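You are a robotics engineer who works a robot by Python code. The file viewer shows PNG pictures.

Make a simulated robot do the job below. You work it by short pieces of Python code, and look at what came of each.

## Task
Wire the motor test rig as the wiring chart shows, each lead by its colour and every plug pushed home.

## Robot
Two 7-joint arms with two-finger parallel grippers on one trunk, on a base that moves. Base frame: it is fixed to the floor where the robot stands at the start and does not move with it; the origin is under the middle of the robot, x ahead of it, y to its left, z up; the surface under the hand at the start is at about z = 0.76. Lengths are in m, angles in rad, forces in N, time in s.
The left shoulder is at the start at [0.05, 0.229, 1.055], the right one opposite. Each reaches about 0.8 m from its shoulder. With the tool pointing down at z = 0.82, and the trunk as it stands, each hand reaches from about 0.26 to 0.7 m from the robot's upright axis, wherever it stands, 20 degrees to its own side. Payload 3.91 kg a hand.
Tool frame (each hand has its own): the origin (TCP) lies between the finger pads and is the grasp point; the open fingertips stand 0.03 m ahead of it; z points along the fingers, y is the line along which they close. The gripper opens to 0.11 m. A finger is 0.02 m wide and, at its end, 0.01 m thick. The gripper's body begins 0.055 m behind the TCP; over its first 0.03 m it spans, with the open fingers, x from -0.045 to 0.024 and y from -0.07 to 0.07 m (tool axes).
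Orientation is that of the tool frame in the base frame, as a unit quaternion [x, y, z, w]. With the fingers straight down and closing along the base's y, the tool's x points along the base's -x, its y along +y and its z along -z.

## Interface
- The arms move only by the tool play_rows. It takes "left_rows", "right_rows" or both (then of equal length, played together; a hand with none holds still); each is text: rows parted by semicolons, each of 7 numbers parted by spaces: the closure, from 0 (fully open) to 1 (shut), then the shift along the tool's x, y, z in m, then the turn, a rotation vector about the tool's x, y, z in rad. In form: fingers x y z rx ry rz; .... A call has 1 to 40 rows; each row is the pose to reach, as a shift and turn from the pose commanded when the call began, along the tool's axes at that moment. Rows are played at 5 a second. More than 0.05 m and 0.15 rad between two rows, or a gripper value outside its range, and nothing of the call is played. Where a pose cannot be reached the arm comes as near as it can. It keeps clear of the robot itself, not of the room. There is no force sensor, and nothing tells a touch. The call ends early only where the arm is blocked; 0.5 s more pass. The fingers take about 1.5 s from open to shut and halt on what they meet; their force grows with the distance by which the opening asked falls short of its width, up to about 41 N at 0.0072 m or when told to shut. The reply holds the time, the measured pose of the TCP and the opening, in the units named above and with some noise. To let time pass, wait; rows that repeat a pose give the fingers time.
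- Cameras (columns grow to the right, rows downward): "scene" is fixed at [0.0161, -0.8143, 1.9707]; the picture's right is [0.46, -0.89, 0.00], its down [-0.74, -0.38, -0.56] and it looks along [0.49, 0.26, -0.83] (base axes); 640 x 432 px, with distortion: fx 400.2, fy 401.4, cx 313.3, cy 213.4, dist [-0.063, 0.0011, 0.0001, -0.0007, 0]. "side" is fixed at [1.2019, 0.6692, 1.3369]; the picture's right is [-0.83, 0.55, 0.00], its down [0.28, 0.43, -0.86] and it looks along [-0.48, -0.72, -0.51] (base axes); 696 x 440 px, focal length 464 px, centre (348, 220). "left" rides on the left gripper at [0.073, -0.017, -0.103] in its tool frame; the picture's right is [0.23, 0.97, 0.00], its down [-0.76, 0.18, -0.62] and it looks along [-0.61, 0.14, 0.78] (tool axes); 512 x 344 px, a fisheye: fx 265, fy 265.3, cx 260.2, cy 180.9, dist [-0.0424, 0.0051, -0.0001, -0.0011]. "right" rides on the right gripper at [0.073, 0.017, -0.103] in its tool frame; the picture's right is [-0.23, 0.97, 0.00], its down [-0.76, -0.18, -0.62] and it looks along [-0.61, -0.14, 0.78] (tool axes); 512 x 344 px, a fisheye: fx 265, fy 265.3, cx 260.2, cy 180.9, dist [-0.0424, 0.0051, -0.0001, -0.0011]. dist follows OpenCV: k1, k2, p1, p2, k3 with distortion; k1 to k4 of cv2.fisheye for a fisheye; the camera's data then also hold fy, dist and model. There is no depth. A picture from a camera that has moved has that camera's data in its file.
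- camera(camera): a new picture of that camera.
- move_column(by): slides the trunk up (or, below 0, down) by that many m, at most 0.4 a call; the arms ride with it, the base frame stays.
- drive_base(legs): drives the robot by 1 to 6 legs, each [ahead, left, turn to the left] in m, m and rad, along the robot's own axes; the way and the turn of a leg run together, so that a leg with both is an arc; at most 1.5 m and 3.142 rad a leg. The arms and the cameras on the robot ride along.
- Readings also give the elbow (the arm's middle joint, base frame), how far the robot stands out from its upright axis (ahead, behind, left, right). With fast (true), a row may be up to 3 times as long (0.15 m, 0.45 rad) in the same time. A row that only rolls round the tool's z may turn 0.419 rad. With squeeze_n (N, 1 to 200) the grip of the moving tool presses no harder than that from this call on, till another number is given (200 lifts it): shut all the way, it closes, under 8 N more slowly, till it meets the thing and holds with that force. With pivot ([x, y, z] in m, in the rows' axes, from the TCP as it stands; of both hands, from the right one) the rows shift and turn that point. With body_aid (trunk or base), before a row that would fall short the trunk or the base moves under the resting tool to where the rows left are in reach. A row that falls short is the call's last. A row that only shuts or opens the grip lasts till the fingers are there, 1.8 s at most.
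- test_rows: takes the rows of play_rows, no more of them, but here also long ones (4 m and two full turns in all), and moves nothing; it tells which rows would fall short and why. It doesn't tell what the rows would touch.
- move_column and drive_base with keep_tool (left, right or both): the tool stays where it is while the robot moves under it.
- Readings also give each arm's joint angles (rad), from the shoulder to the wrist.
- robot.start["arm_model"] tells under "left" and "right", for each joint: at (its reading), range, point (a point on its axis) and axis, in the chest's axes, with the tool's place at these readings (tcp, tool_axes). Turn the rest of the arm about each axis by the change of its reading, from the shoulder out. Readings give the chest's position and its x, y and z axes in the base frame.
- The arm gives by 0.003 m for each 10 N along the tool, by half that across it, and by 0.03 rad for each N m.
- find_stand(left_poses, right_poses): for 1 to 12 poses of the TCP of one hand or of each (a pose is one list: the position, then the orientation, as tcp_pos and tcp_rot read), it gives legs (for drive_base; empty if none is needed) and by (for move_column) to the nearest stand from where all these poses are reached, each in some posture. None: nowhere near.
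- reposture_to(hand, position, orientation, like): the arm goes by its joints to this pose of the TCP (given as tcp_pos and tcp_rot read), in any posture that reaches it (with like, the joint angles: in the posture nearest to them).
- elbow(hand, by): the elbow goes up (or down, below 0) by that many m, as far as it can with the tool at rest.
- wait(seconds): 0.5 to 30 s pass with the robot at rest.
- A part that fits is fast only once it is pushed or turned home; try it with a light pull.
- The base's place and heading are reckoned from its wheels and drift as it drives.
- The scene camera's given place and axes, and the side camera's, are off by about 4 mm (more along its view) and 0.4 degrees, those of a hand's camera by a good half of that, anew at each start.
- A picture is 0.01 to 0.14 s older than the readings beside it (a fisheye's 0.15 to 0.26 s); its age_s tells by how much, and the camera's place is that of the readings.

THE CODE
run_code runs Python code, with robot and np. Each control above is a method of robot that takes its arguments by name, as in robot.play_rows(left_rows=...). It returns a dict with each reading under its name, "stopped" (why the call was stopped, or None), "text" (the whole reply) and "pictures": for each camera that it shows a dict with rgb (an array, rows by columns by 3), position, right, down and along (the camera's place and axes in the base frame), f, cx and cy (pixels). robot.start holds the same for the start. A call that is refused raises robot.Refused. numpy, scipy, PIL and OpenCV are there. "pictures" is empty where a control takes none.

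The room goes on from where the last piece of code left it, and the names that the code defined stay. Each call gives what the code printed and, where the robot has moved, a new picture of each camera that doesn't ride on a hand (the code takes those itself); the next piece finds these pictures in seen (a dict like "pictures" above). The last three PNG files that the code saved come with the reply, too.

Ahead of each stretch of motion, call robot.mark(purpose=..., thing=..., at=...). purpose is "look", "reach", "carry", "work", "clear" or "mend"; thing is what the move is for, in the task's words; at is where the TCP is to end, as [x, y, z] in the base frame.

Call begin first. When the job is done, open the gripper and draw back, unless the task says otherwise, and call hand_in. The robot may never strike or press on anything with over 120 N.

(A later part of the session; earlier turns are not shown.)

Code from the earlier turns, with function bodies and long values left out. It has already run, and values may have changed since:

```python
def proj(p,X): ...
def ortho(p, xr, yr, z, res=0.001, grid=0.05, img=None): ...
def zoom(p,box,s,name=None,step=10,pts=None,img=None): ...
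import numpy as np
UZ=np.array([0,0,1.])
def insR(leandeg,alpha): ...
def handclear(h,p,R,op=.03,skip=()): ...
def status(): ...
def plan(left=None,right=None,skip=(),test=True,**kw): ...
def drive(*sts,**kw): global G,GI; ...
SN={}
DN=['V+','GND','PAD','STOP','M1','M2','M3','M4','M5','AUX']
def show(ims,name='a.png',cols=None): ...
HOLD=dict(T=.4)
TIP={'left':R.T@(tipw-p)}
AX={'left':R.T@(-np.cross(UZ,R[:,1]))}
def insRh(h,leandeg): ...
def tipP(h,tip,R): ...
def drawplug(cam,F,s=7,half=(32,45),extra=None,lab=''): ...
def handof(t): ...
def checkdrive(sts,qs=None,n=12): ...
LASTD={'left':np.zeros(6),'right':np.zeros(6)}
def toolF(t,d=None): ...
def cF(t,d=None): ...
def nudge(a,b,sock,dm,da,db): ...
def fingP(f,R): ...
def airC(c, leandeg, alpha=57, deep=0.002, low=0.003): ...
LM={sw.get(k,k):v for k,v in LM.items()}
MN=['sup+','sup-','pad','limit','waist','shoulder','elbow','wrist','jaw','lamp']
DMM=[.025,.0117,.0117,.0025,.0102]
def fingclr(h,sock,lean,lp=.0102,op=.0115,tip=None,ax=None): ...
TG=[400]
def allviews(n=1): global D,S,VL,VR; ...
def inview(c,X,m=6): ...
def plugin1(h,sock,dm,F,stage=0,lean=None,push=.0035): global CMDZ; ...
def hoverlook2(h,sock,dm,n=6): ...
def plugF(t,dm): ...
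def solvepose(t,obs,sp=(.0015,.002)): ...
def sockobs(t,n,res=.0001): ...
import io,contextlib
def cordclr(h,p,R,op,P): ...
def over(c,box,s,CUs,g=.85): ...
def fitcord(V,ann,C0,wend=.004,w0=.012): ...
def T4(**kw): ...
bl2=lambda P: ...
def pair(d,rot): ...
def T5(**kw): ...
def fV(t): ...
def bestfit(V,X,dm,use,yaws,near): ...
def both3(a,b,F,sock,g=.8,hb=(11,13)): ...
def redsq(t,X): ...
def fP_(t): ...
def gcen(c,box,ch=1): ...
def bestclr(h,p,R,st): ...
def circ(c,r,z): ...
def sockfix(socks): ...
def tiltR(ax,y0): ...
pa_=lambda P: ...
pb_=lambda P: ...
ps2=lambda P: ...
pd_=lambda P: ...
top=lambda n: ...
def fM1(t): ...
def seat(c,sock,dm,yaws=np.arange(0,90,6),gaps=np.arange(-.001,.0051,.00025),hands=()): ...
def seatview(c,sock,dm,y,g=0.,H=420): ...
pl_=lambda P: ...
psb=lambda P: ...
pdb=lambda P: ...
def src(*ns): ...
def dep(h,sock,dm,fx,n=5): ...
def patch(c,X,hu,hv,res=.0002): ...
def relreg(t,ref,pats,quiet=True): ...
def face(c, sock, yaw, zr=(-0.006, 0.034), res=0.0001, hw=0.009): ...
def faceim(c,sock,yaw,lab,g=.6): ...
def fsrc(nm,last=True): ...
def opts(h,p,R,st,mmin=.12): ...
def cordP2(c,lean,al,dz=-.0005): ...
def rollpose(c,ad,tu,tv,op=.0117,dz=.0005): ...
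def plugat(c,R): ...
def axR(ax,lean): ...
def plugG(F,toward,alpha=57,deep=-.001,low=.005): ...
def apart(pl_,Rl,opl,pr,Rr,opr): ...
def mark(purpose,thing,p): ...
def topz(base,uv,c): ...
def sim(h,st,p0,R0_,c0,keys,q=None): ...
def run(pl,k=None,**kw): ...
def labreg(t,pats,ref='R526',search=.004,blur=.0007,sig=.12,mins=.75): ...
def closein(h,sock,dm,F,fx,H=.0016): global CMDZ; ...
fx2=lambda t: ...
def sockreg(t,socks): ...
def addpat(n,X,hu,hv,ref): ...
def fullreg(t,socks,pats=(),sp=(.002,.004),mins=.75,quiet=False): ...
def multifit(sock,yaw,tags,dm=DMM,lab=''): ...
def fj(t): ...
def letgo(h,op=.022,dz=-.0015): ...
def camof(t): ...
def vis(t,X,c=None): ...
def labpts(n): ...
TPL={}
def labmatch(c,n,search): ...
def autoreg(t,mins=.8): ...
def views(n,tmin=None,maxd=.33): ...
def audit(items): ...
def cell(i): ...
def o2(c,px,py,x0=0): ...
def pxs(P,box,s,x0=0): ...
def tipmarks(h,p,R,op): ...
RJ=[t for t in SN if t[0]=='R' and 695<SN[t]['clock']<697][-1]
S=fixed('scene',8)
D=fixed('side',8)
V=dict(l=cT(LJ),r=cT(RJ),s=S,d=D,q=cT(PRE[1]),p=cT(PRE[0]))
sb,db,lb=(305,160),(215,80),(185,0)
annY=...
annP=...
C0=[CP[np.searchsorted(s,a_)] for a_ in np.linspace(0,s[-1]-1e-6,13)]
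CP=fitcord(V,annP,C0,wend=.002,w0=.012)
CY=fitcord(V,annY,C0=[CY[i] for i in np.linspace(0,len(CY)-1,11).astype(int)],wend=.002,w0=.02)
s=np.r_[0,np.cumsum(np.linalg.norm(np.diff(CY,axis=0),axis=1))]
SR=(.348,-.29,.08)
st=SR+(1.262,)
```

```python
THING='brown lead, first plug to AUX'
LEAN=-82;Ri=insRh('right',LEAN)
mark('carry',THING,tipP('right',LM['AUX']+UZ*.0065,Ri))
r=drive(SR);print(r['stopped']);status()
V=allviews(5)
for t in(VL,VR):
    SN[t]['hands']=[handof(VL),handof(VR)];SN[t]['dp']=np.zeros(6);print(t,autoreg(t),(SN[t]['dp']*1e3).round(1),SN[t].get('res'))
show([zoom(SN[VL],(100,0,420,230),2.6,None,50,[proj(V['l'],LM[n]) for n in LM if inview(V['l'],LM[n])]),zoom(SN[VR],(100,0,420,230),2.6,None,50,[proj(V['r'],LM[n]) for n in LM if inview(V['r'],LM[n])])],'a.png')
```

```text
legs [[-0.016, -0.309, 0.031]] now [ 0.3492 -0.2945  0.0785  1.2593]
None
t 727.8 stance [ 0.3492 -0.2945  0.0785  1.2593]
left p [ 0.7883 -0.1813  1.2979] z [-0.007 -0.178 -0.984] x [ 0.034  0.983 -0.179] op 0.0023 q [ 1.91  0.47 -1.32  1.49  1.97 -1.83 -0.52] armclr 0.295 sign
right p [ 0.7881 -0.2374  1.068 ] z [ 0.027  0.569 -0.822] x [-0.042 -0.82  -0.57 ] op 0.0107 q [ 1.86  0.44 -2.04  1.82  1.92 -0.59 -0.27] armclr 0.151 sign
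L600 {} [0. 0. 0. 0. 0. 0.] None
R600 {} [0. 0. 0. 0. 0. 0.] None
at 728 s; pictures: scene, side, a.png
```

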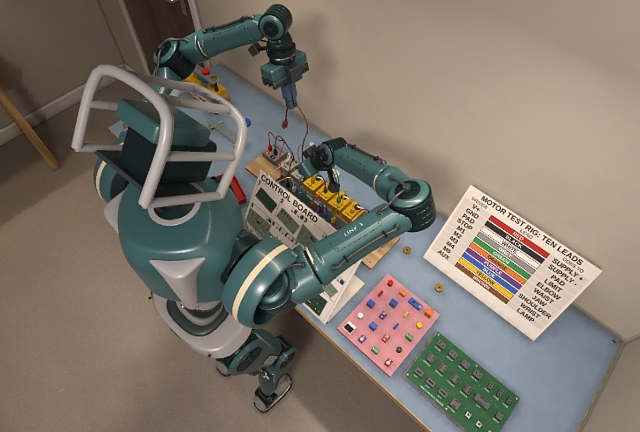

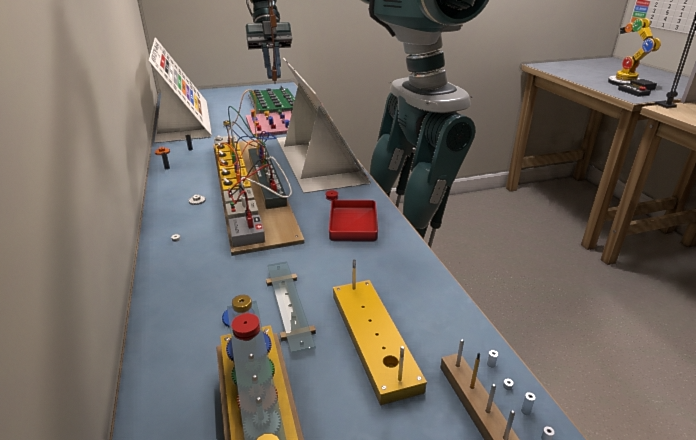

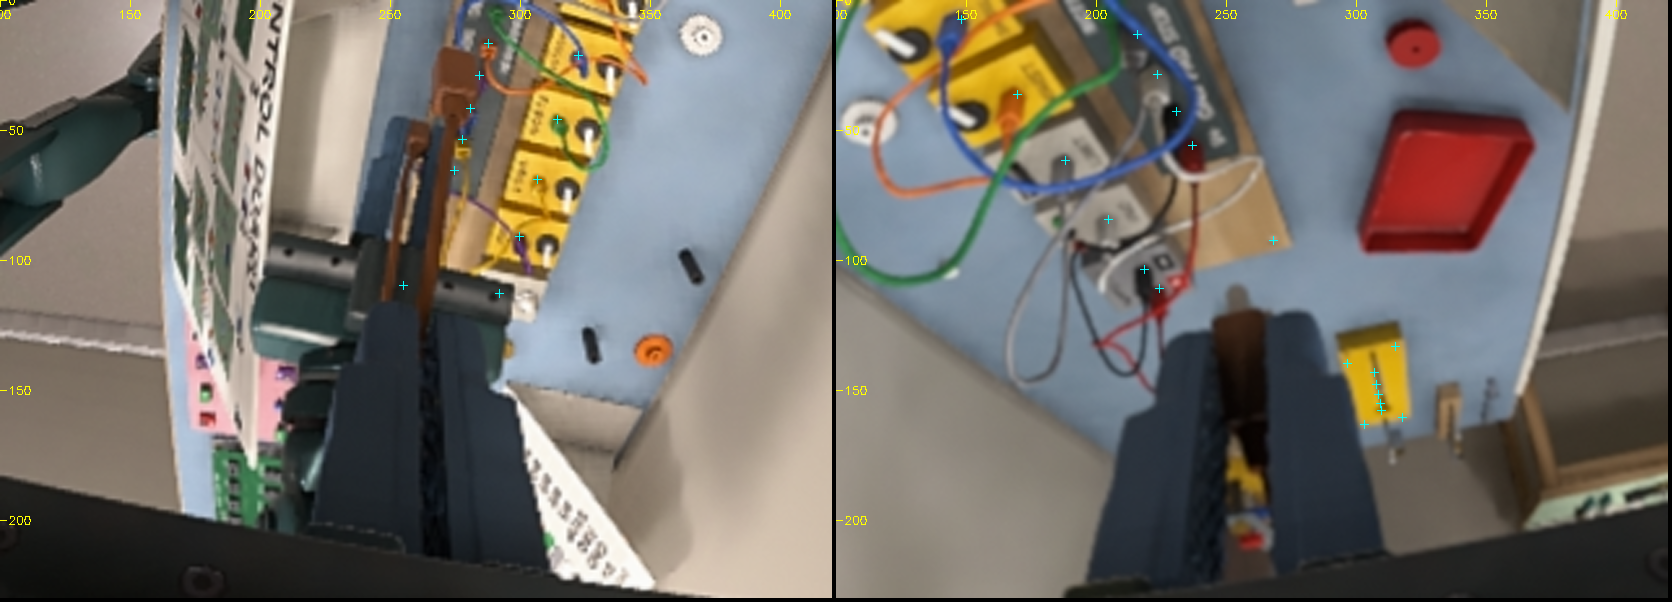

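```python
Ro=insR(88,72);t1=np.array([.84,-.392,.915])
kr=[dict(p=tipP('right',[.815,-.30,1.033],insRh('right',-87)),R=insRh('right',-87),v=.12),dict(p=tipP('right',[.838,-.385,1.01],Ri),R=Ri,v=.12),dict(p=tipP('right',t1,Ri),v=.10),HOLD]
kl=[dict(p=fingP([.835,-.28,1.27],insR(88,78)),R=insR(88,78),v=.135),dict(p=fingP([.885,-.375,1.235],insR(88,75)),R=insR(88,75),v=.14),dict(p=fingP([.905,-.39,1.135],Ro),R=Ro,v=.107),HOLD]
pl=plan(left=kl,right=kr,test=True)
print([round(cordclr('right',p_,R_,.0117,CY),3) for p_,R_,c_ in pl['right']['tl']])
print([round(float(np.linalg.norm(CY-(p_+R_@TIP['right']),axis=1).min()),3) for p_,R_,c_ in pl['right']['tl']])
kr2=[dict(p=tipP('right',LM['AUX']+[.002,-.012,.05],Ri),v=.08),dict(p=tipP('right',LM['AUX']+[0,0,.02],Ri),v=.06),dict(p=tipP('right',LM['AUX']+[0,0,-.01],Ri),v=.035),HOLD]
kl2=[dict(p=fingP([.915,-.372,1.025],Ro),v=.08),HOLD]
pl2=plan(left=kl[:-1]+kl2,right=kr[:-1]+kr2,test=False,skip=('driver',))
print(pl2['right']['ck']['Q'][::4].round(2))
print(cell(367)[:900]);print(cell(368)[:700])
```

```text
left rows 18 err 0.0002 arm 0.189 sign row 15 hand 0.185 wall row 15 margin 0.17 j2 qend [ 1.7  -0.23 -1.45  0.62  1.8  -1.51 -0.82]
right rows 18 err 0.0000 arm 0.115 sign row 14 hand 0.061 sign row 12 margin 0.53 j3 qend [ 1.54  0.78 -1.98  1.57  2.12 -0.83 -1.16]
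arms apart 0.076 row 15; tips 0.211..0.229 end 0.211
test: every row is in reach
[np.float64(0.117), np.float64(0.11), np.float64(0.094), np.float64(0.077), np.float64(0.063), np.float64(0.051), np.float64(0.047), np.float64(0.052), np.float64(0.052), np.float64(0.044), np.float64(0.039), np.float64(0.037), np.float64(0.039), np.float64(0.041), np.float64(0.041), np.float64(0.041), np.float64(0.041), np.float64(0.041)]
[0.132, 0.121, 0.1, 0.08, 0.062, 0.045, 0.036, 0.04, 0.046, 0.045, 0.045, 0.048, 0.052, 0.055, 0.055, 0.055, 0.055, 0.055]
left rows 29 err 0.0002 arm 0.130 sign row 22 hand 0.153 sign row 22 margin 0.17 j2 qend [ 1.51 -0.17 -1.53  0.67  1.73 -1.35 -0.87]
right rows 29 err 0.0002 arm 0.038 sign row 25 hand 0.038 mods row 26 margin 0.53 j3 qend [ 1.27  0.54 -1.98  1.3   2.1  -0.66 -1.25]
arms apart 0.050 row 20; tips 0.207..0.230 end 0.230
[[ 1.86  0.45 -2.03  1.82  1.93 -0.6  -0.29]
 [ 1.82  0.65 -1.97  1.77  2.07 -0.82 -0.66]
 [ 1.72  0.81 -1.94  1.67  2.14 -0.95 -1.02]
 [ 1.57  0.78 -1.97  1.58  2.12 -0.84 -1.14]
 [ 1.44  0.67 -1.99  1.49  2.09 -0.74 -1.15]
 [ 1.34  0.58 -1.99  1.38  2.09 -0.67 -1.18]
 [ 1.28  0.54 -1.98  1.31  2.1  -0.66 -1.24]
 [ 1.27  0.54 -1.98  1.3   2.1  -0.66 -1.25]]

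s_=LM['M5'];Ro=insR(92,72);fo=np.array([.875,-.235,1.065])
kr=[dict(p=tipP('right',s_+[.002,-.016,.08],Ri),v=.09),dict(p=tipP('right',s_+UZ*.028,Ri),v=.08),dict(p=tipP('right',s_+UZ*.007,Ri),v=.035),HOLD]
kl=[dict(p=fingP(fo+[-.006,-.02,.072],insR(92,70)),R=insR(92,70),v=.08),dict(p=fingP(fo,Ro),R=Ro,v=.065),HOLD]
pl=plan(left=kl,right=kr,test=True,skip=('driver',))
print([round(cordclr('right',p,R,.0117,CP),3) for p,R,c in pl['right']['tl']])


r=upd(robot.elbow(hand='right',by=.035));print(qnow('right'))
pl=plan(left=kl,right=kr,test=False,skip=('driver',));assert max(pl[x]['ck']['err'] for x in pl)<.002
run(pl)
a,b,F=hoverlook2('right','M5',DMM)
at 728 s; pictures: scene, side
```

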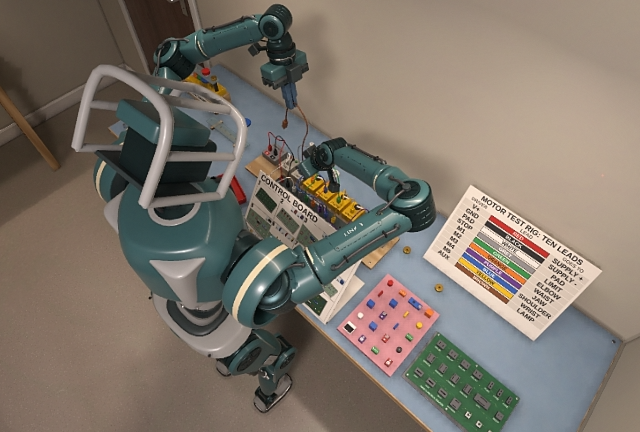

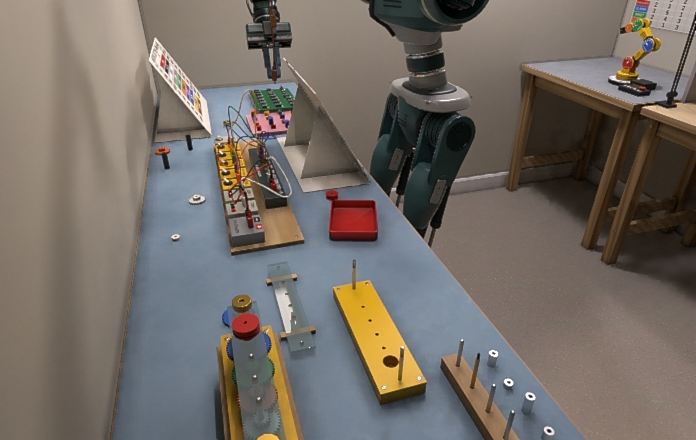

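```python
assert max(pl[x]['ck']['err'] for x in pl)<.002
run(pl)
V=allviews(5);A1=(VL,VR)
for t in(VL,VR):
    SN[t]['hands']=[handof(VL),handof(VR)];SN[t]['dp']=np.zeros(6);print(t,autoreg(t),(SN[t]['dp']*1e3).round(1),SN[t].get('res'))
show([zoom(SN[VL],(100,0,420,230),2.6,None,50,[proj(V['l'],LM[n]) for n in LM if inview(V['l'],LM[n])]),zoom(SN[VR],(100,0,420,230),2.6,None,50,[proj(V['r'],LM[n]) for n in LM if inview(V['r'],LM[n])])],'a.png')
show([zoom(S,(300,110,430,260),4.5,None,20),zoom(D,(190,20,320,180),4.2,None,20)],'b.png')
```

```text
left off target [-1.1  2.7  1.2] mm [ 0.003  -0.0015 -0.0022] q [ 1.7  -0.22 -1.45  0.63  1.8  -1.51 -0.82] op 0.0023
right off target [-0.8  1.6 -0.1] mm [-0.0004  0.0053 -0.0018] q [ 1.52  0.78 -1.95  1.57  2.1  -0.84 -1.14] op 0.0107
L601 {} [0. 0. 0. 0. 0. 0.] None
R601 {'elbow': 0.8790362477302551, 'M3': 0.9184111952781677, 'M4': 0.9226847887039185, 'M5': 0.901212215423584} [-0.8  1.  -0.7  0.4  1.2 -0.4] 0.4092467917477077
at 732 s; pictures: scene, side, a.png, b.png
```

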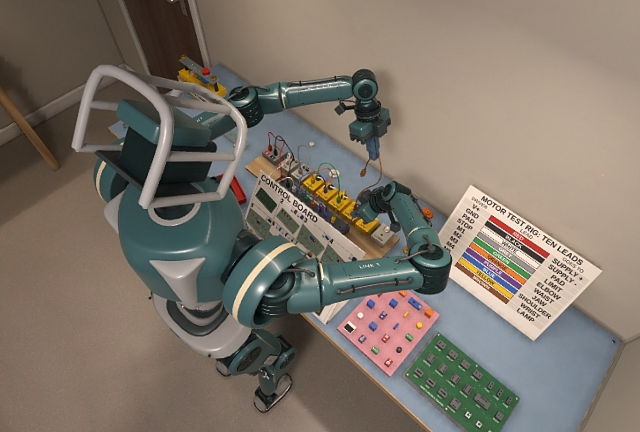

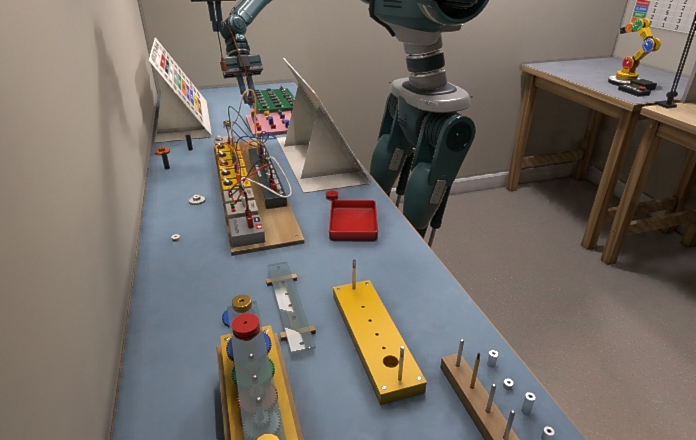

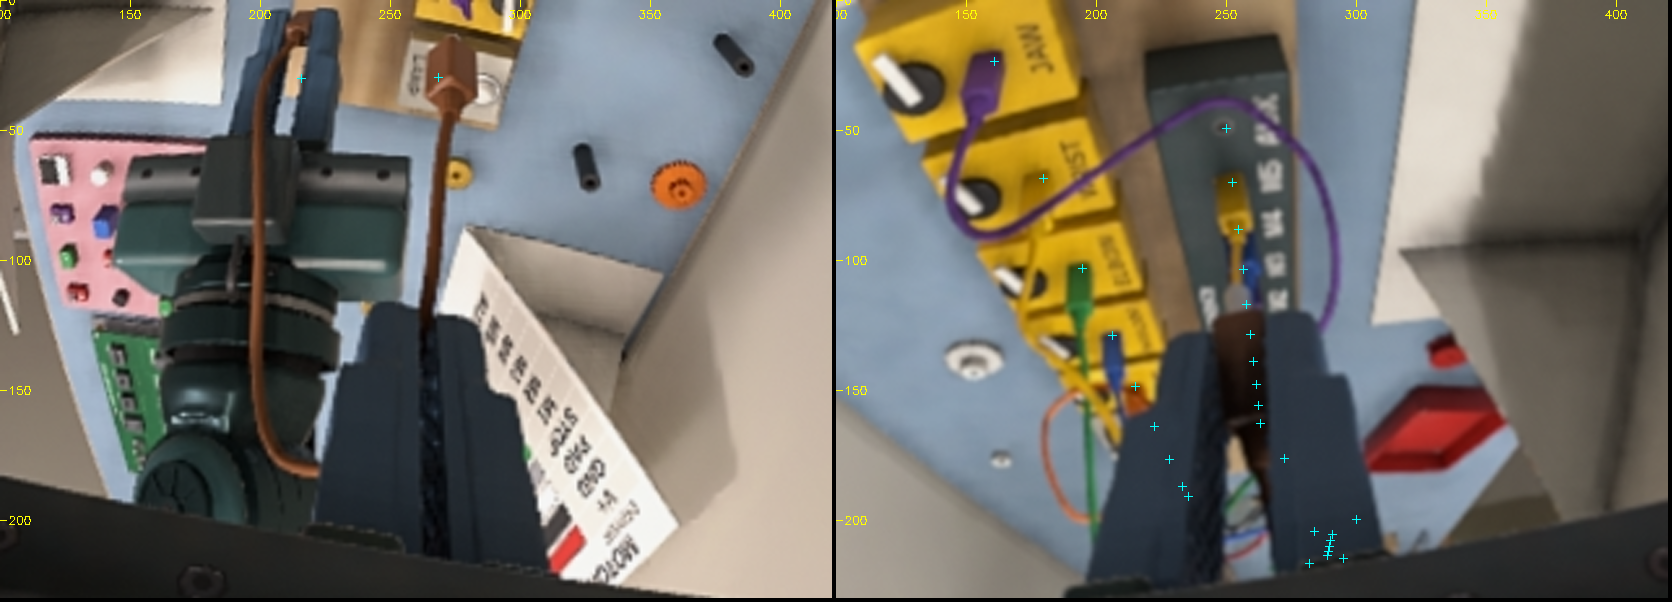

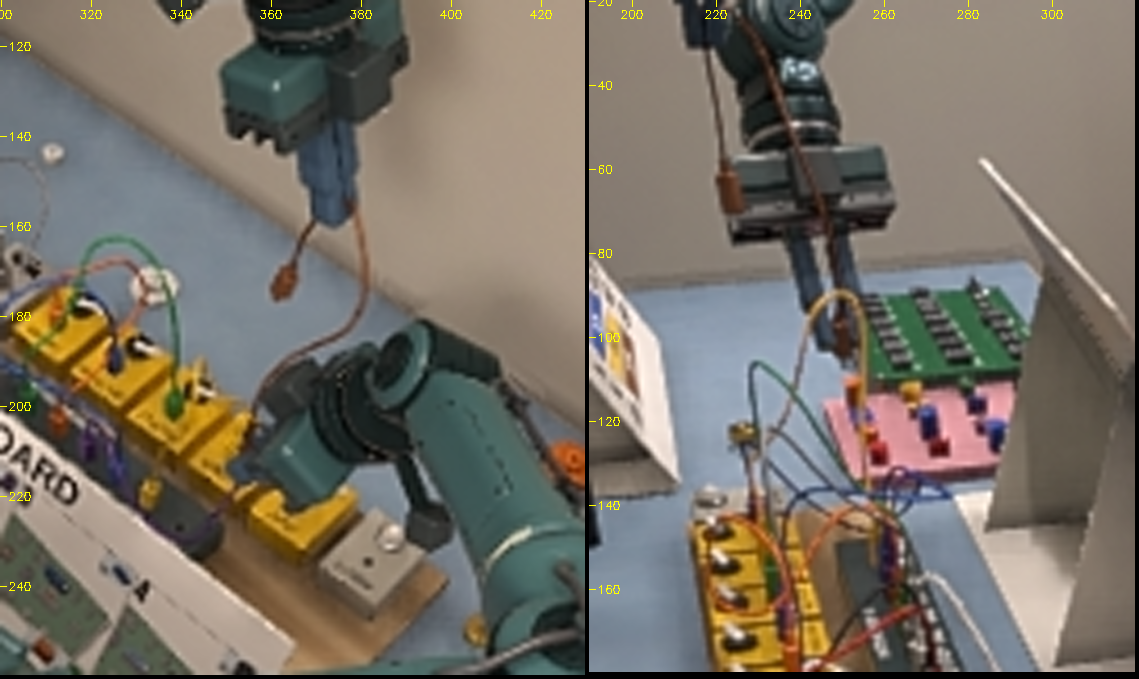

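```python
dp=SN[VR]['dp'][:3].copy();s_=LM['AUX']-dp
Ro=insR(88,83);fo=np.array([.912,-.368,1.03])
kr=[dict(p=tipP('right',s_+[.002,-.014,.055],Ri),v=.08),dict(p=tipP('right',s_+[0,0,.024],Ri),v=.06),dict(p=tipP('right',s_+[0,0,.005],Ri),v=.035),HOLD]
kl=[dict(p=fingP(fo+[-.002,-.008,.045],insR(88,79)),R=insR(88,79),v=.06),dict(p=fingP(fo,Ro),R=Ro,v=.045),HOLD]
pl=plan(left=kl,right=kr,test=True,skip=('driver',));assert max(pl[x]['ck']['err'] for x in pl)<.002
assert pl['right']['ck']['arm']>.03
print([round(float(cordclr('right',p_,R_,.0117,CY)),3) for p_,R_,c_ in pl['right']['tl']],[round(float(cordclr('right',p_,R_,.0117,CP)),3) for p_,R_,c_ in pl['right']['tl']])
run(pl)
a,b,F=hoverlook2('right','AUX',DMM)
```

```text
left rows 16 err 0.0002 arm 0.146 sign row 12 hand 0.156 sign row 13 margin 0.08 j2 qend [ 1.56 -0.32 -1.6   0.49  1.69 -1.47 -0.88]
right rows 16 err 0.0002 arm 0.047 sign row 11 hand 0.049 mods row 12 margin 0.60 j3 qend [ 1.29  0.56 -1.96  1.33  2.08 -0.68 -1.21]
arms apart 0.052 row 13; tips 0.213..0.226 end 0.219
test: every row is in reach
[0.039, 0.036, 0.032, 0.027, 0.023, 0.018, 0.012, 0.009, 0.007, 0.007, 0.007, 0.007, 0.007, 0.007, 0.007, 0.007] [0.076, 0.071, 0.062, 0.054, 0.046, 0.039, 0.03, 0.021, 0.014, 0.009, 0.005, 0.004, 0.004, 0.004, 0.004, 0.004]
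left off target [ 2.7 -2.5 -0.8] mm [-0.0026  0.0018  0.0035] q [ 1.55 -0.35 -1.56  0.43  1.65 -1.48 -0.9 ] op 0.0023
right off target [ 0.  -0.2 -1.2] mm [ 0.0002 -0.0008 -0.0012] q [ 1.31  0.57 -1.97  1.35  2.08 -0.67 -1.2 ] op 0.0107
R602 fix [-0.3 -0.8  0.1  2.5  4.4  1.8] {}
R602 socket seen - marked px [-4.45 -3.18] pk 26 at [254. 105.]
L602 fix [-0.3  0.7 -0.3  0.4  0.2 -0. ] {}
L602 socket seen - marked px [-5.23  6.05] pk 39 at [208.   7.]
tip-socket mm [ 0.16 -1.91  4.67] ax [-0.009  0.002 -1.   ] arm clr [0.142, 0.046]
at 735 s; pictures: scene, side, a.png, b.png
```

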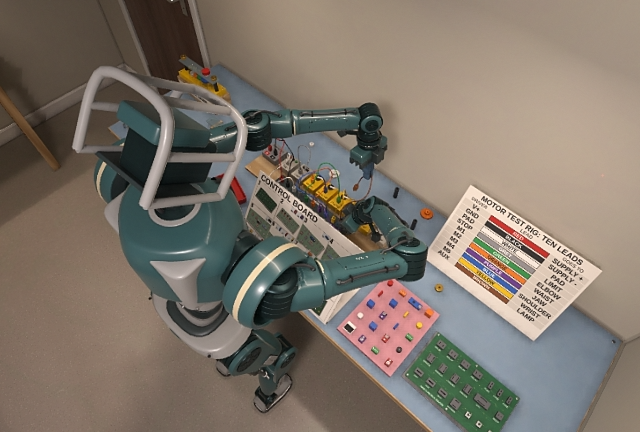

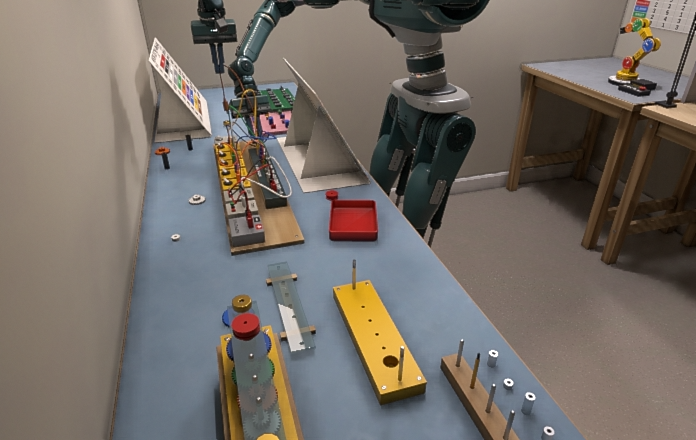

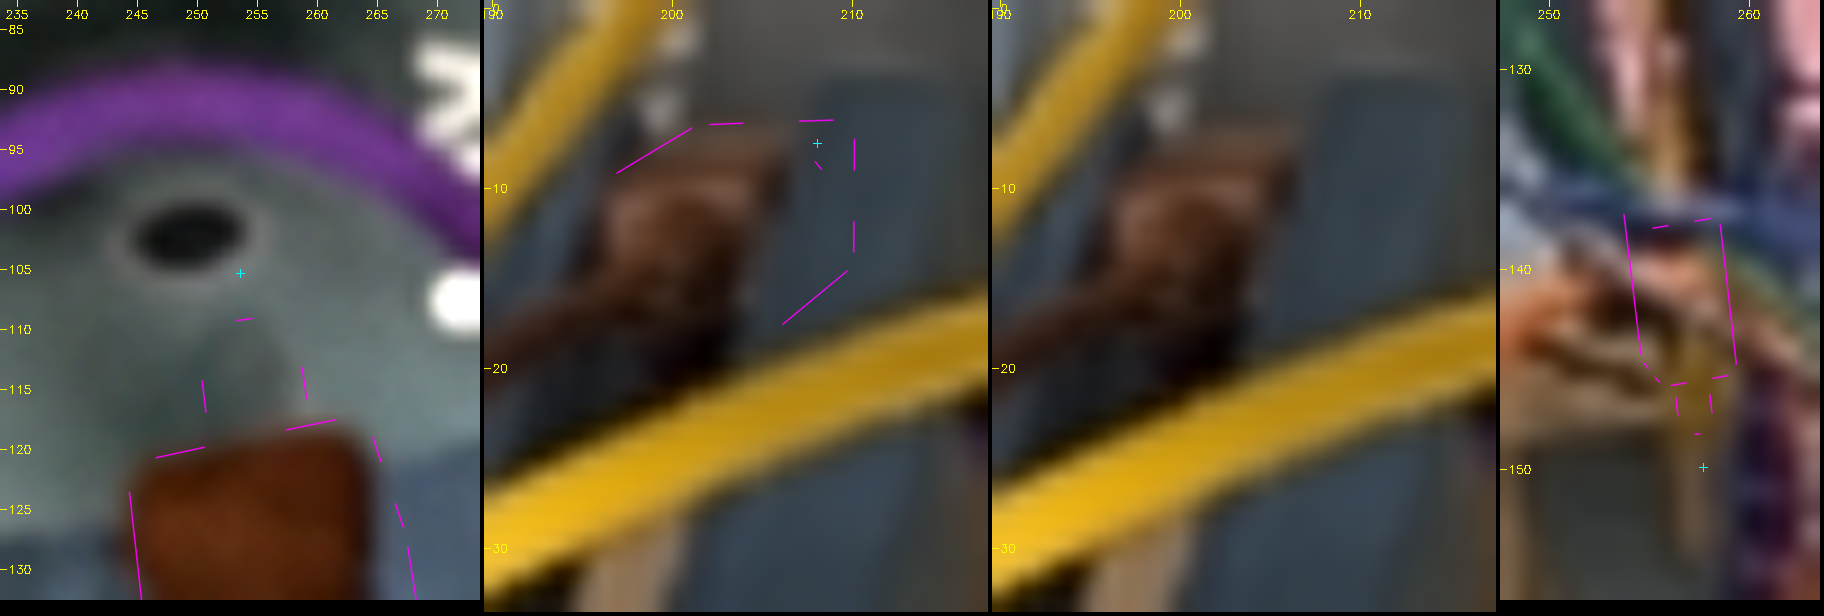

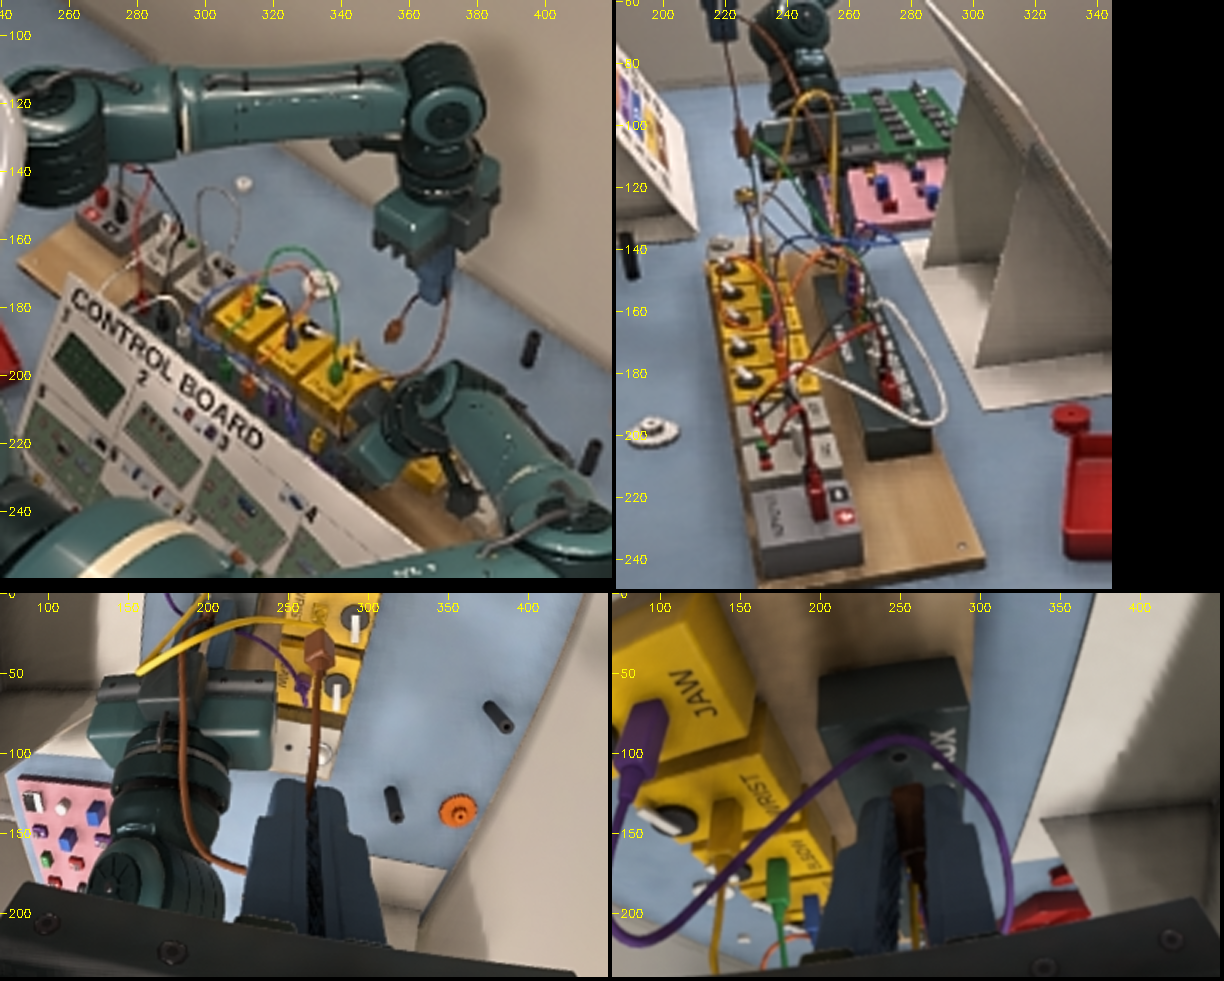

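```python
def reg2(t,socks,d0=None,mins=.75,search=(.005,.002,.002),extra=(),quiet=False):
    SN[t]['dp']=np.zeros(6) if d0 is None else np.array(d0,float).copy();got={}
    for it,se in enumerate(search):
        c=cF(t);ob=list(extra);got={}
        for n in MN+DN:
            if n not in TPL or np.linalg.norm(LM[n]-c['position'])>.42 or not vis(t,labpts(n),c): continue
            Y,sc=labmatch(c,n,se)
            if Y is not None and sc>mins: ob.append((TPL[n][0],proj(c,Y),.12+(1-sc)));got[n]=round(sc,2)
        with contextlib.redirect_stdout(io.StringIO()):
            if it or not ob: ob+=[sockobs(t,n) for n in socks]
            if ob: solvepose(t,ob,sp=(.003,.003))
    if not quiet: print(t,got,'dp',(SN[t]['dp']*1e3).round(1),'res',[np.linalg.norm(proj(cF(t),o_[0])-o_[1]).round(2).item() for o_ in ob])
reg2(a,['AUX']);reg2(b,['lamp'])
F=plugF(a,DMM);both3(a,b,F,'AUX',hb=(13,15))
show([ortho(cF(a),(.80,.95),(-.43,-.30),.802,.0002,.02),ortho(cF(b),(.80,.95),(-.49,-.32),.802,.0002,.02)],'b.png')
```

```text
R602 {'elbow': 0.86, 'jaw': 0.89} dp [-2.8  1.9  1.   0.6  2.6 -2.8] res [0.1, 0.12, 0.08]
L602 {} dp [-2.6  1.  -0.6  0.3  0.7 -0.3] res [0.01]
tip-socket [-2.26  0.71  5.56]
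at 735 s; pictures: a.png, b.png
```

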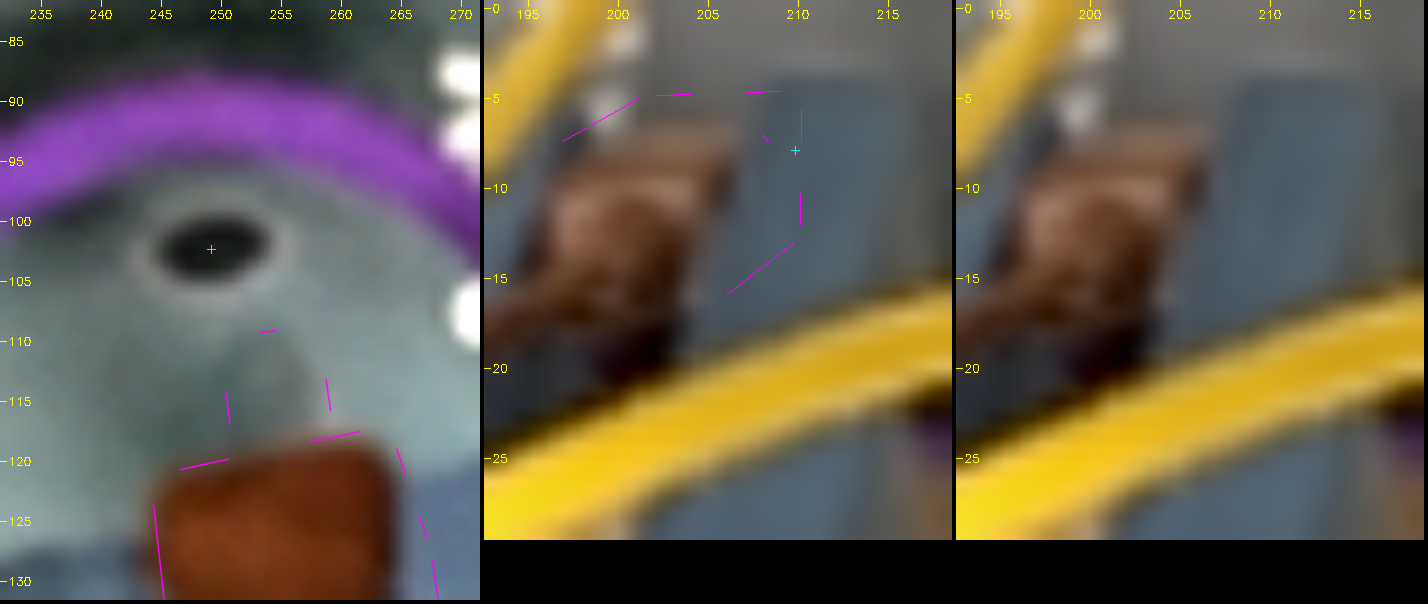

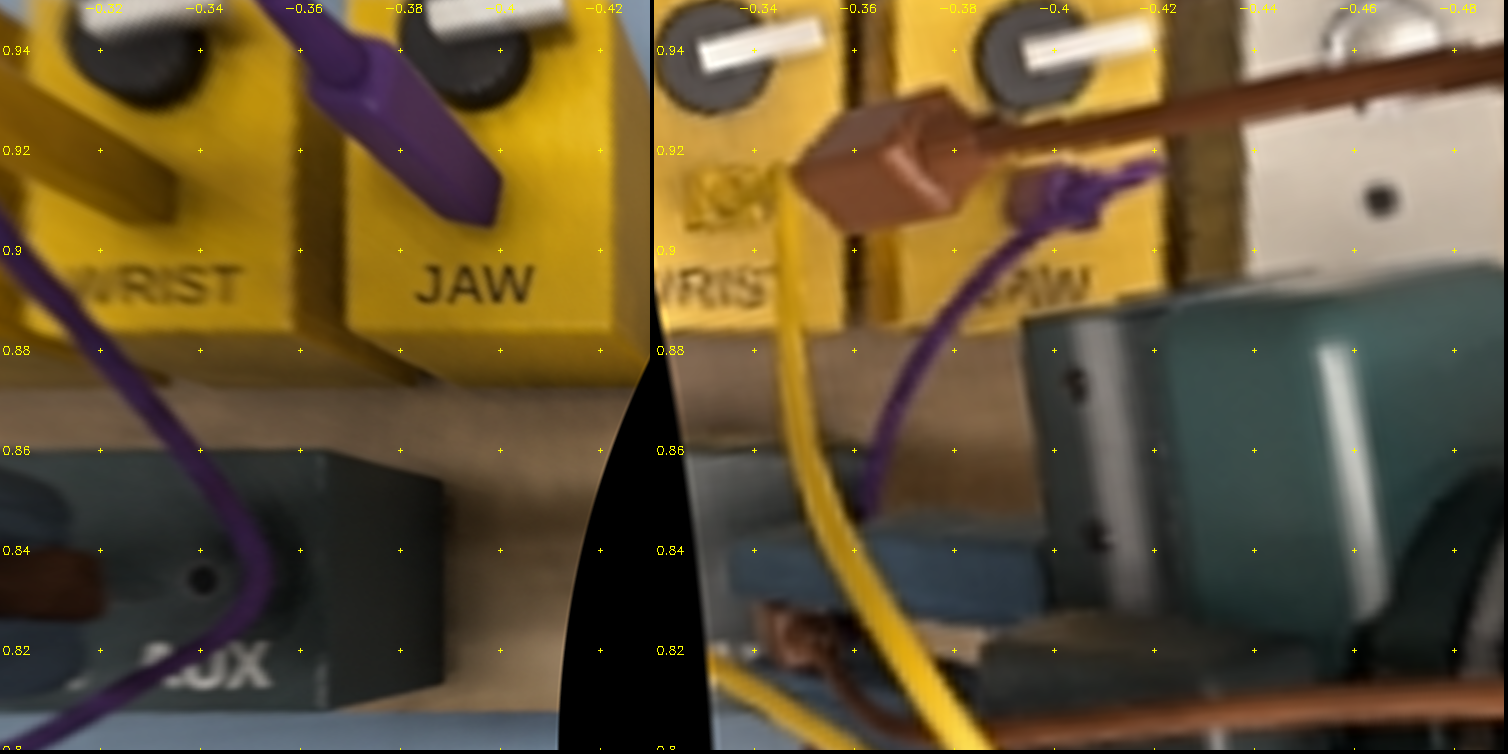

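```python
p,R=toolF(a);cb=cF(b)
for y in(.0055,.016,-.0055,-.016): print(y,proj(cb,p+R@np.array([-.01,y,.03])).round(1))
TIP0=TIP['right'].copy()
F=nudge(a,b,'AUX',DMM,np.array([-.2,.2]),np.array([-.3,2.2]));print(TIP['right'],TIP['right']-AX['right']*.0227)
both3(a,b,F,'AUX',hb=(13,15))
show([drawplug(cF(a),F,9,(20,36)),drawplug(cF(a),dict(F,c=F['c']-(toolF(a)[1]@(TIP['right']-TIP0))),9,(20,36))],'b.png')
```

```text
0.0055 [198.6   3.7]
0.016 [190.    4.1]
-0.0055 [207.7   3.3]
-0.016 [216.5   3.2]
shift [ 0.27 -2.72  1.8 ] [array([-0.23, -0.01]), array([-0.1 , -0.02])] tip-socket [-1.99 -2.01  7.36]
[0.0124 0.0001 0.043 ] [0.0003 0.0001 0.0238]
tip-socket [-1.99 -2.01  7.36]
at 735 s; pictures: a.png, b.png
```

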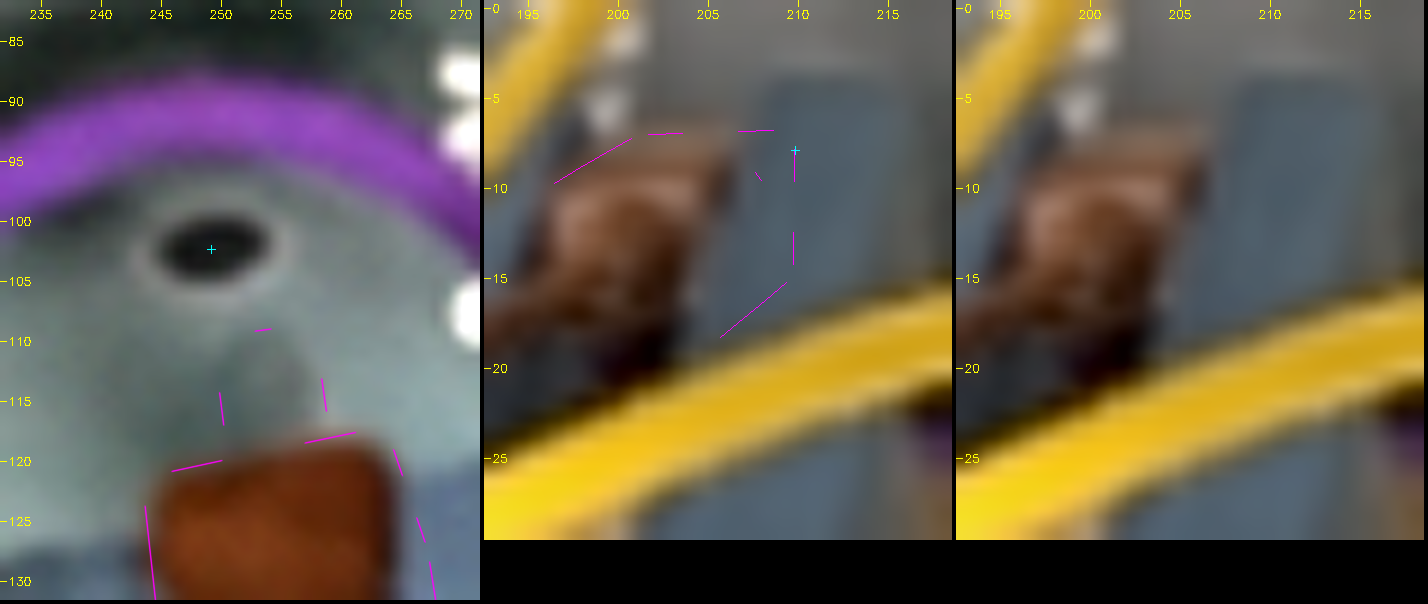

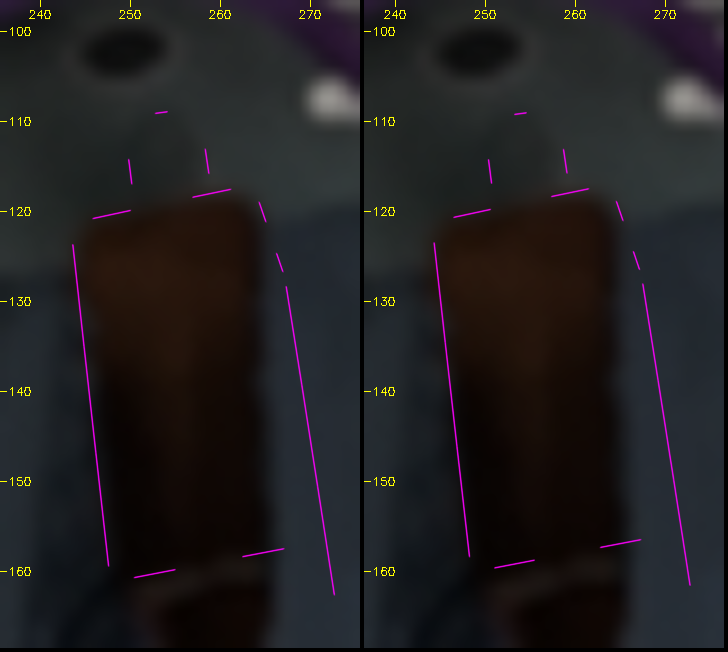

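```python
def mkfx(sock,others=()):
    def fx(t):
        h=SN[t]['h'];d0=LASTD[h].copy();SN[t]['dp']=d0.copy()
        free=(plugF(t,DMM)['tip']-LM[sock])[2]>.004
        reg2(t,([sock] if free else [])+list(others),d0=d0,search=(.002,.002))
    return fx
LASTD['right']=SN[a]['dp'].copy();fx=mkfx('AUX')
t,F,ok=closein('right','AUX',DMM,F,fx);print(ok)
```

```text
right moved [ 2.8  1.9 -5.1] asked [ 2.   2.  -5.8] op 0.0107 t 735.8
R603 tip [0.12 0.45 1.05] cmd 1.6 force ~-2 N
right moved [-0.9  0.5 -3.6] asked [-0.1 -0.5 -6.6] op 0.0107 t 737.2
R604 tip [ 0.23 -0.43 -2.95] cmd -5.5 force ~8 N
True
at 737 s; pictures: scene, side, b.png
```

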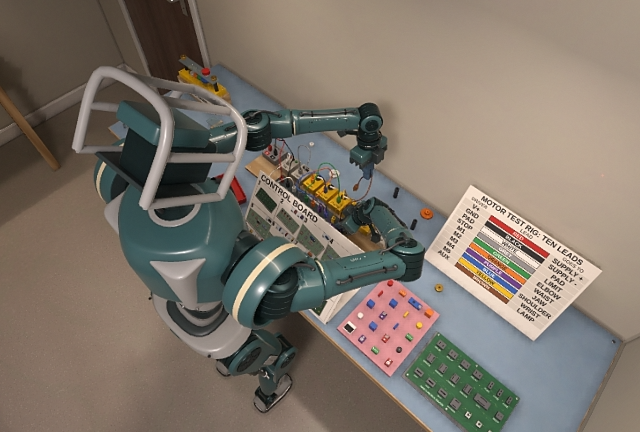

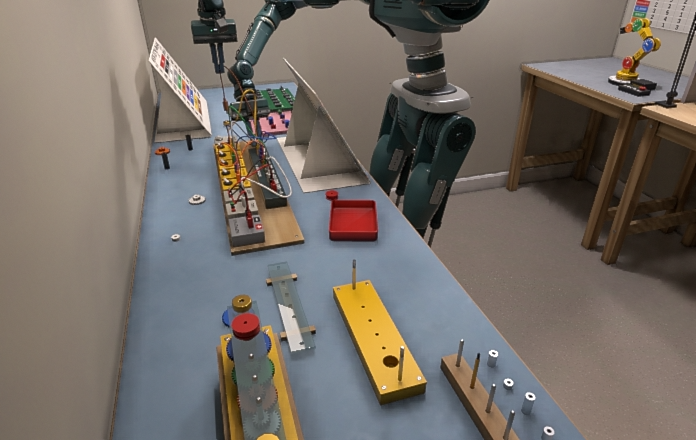

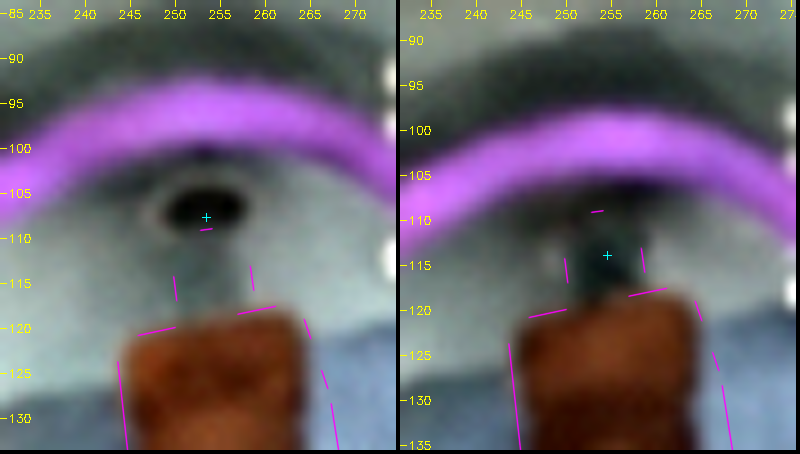

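```python
a,F,ok=plugin1('right','AUX',DMM,F,stage=1,fix=fx,push=.005);print(ok)
show([faceim(cF(t_),'AUX',-82,t_) for t_ in ['R%d'%i for i in range(605,TG[0]+1)]]+[zoom(SN[a],(100,0,400,220),2.7,None,50)],'b.png')
```

```text
right moved [-0.4 -1.2 -6.4] asked [ -0.1   0.2 -12.2] op 0.0107 t 738.4
R605 {'jaw': 0.89} dp [-2.7  1.5 -0.6  0.1  0.1 -0. ] res [0.01]
home tip-socket mm [-0.29 -1.13 -9.25] ax [-0.005  0.003 -1.   ]
right moved [-0.1  0.4  0.2] asked [ 0.   0.  10.2] op 0.0107 t 739.5
R606 {'jaw': 0.89} dp [-2.7  1.4 -0.6  0.1  0.1 -0. ] res [0.01]
pulled tip-socket mm [-0.32 -1.19 -9.2 ] ax [-0.004 -0.006 -1.   ]
HOLDS
True
at 740 s; pictures: scene, side, a.png, b.png
```

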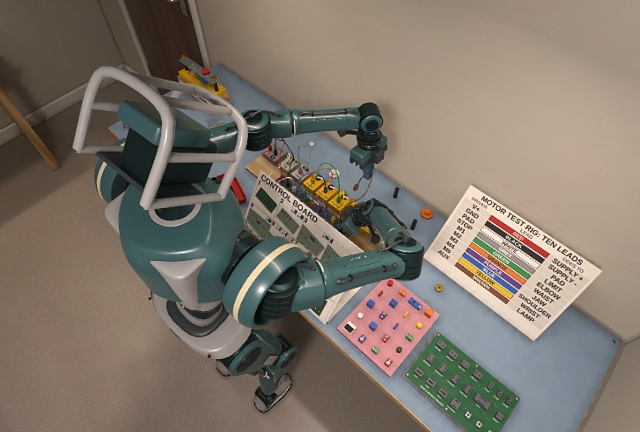

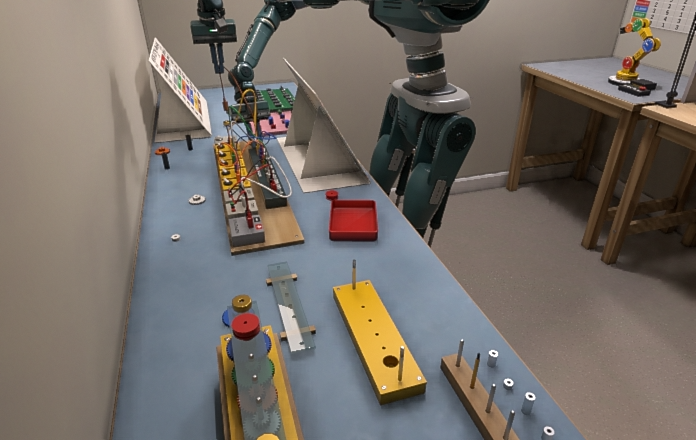

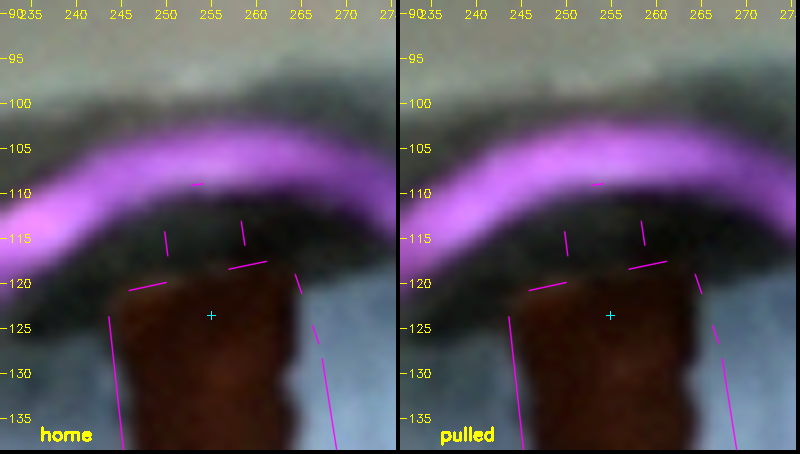

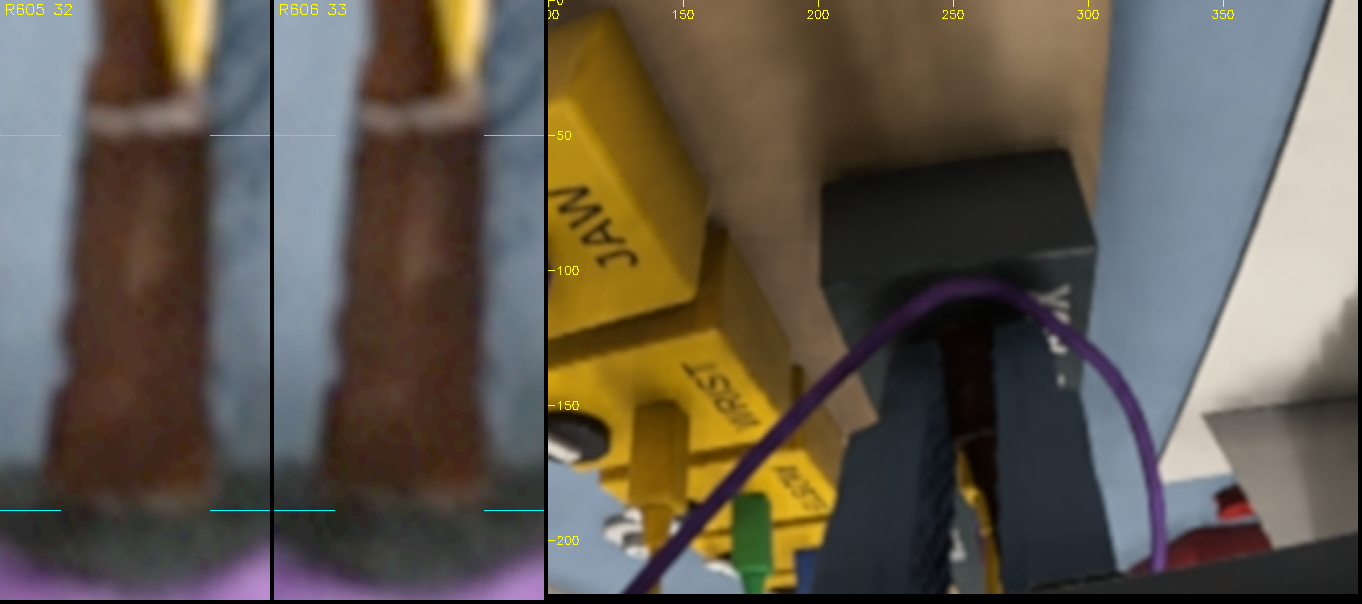

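```python
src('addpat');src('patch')
reg2('R602',['AUX'],d0=SN['R602']['dp'],search=(.002,.002))
show([ortho(cF(t_),(.80,.95),(-.43,-.30),.802,.0002,.02) for t_ in('R602','R606')],'a.png')
```

```text
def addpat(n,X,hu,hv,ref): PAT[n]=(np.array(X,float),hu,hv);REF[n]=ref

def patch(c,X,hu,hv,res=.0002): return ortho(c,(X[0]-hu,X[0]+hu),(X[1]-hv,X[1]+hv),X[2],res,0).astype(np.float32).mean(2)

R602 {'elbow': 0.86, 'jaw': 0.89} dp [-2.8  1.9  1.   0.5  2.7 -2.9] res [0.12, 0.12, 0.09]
at 740 s; pictures: a.png
```

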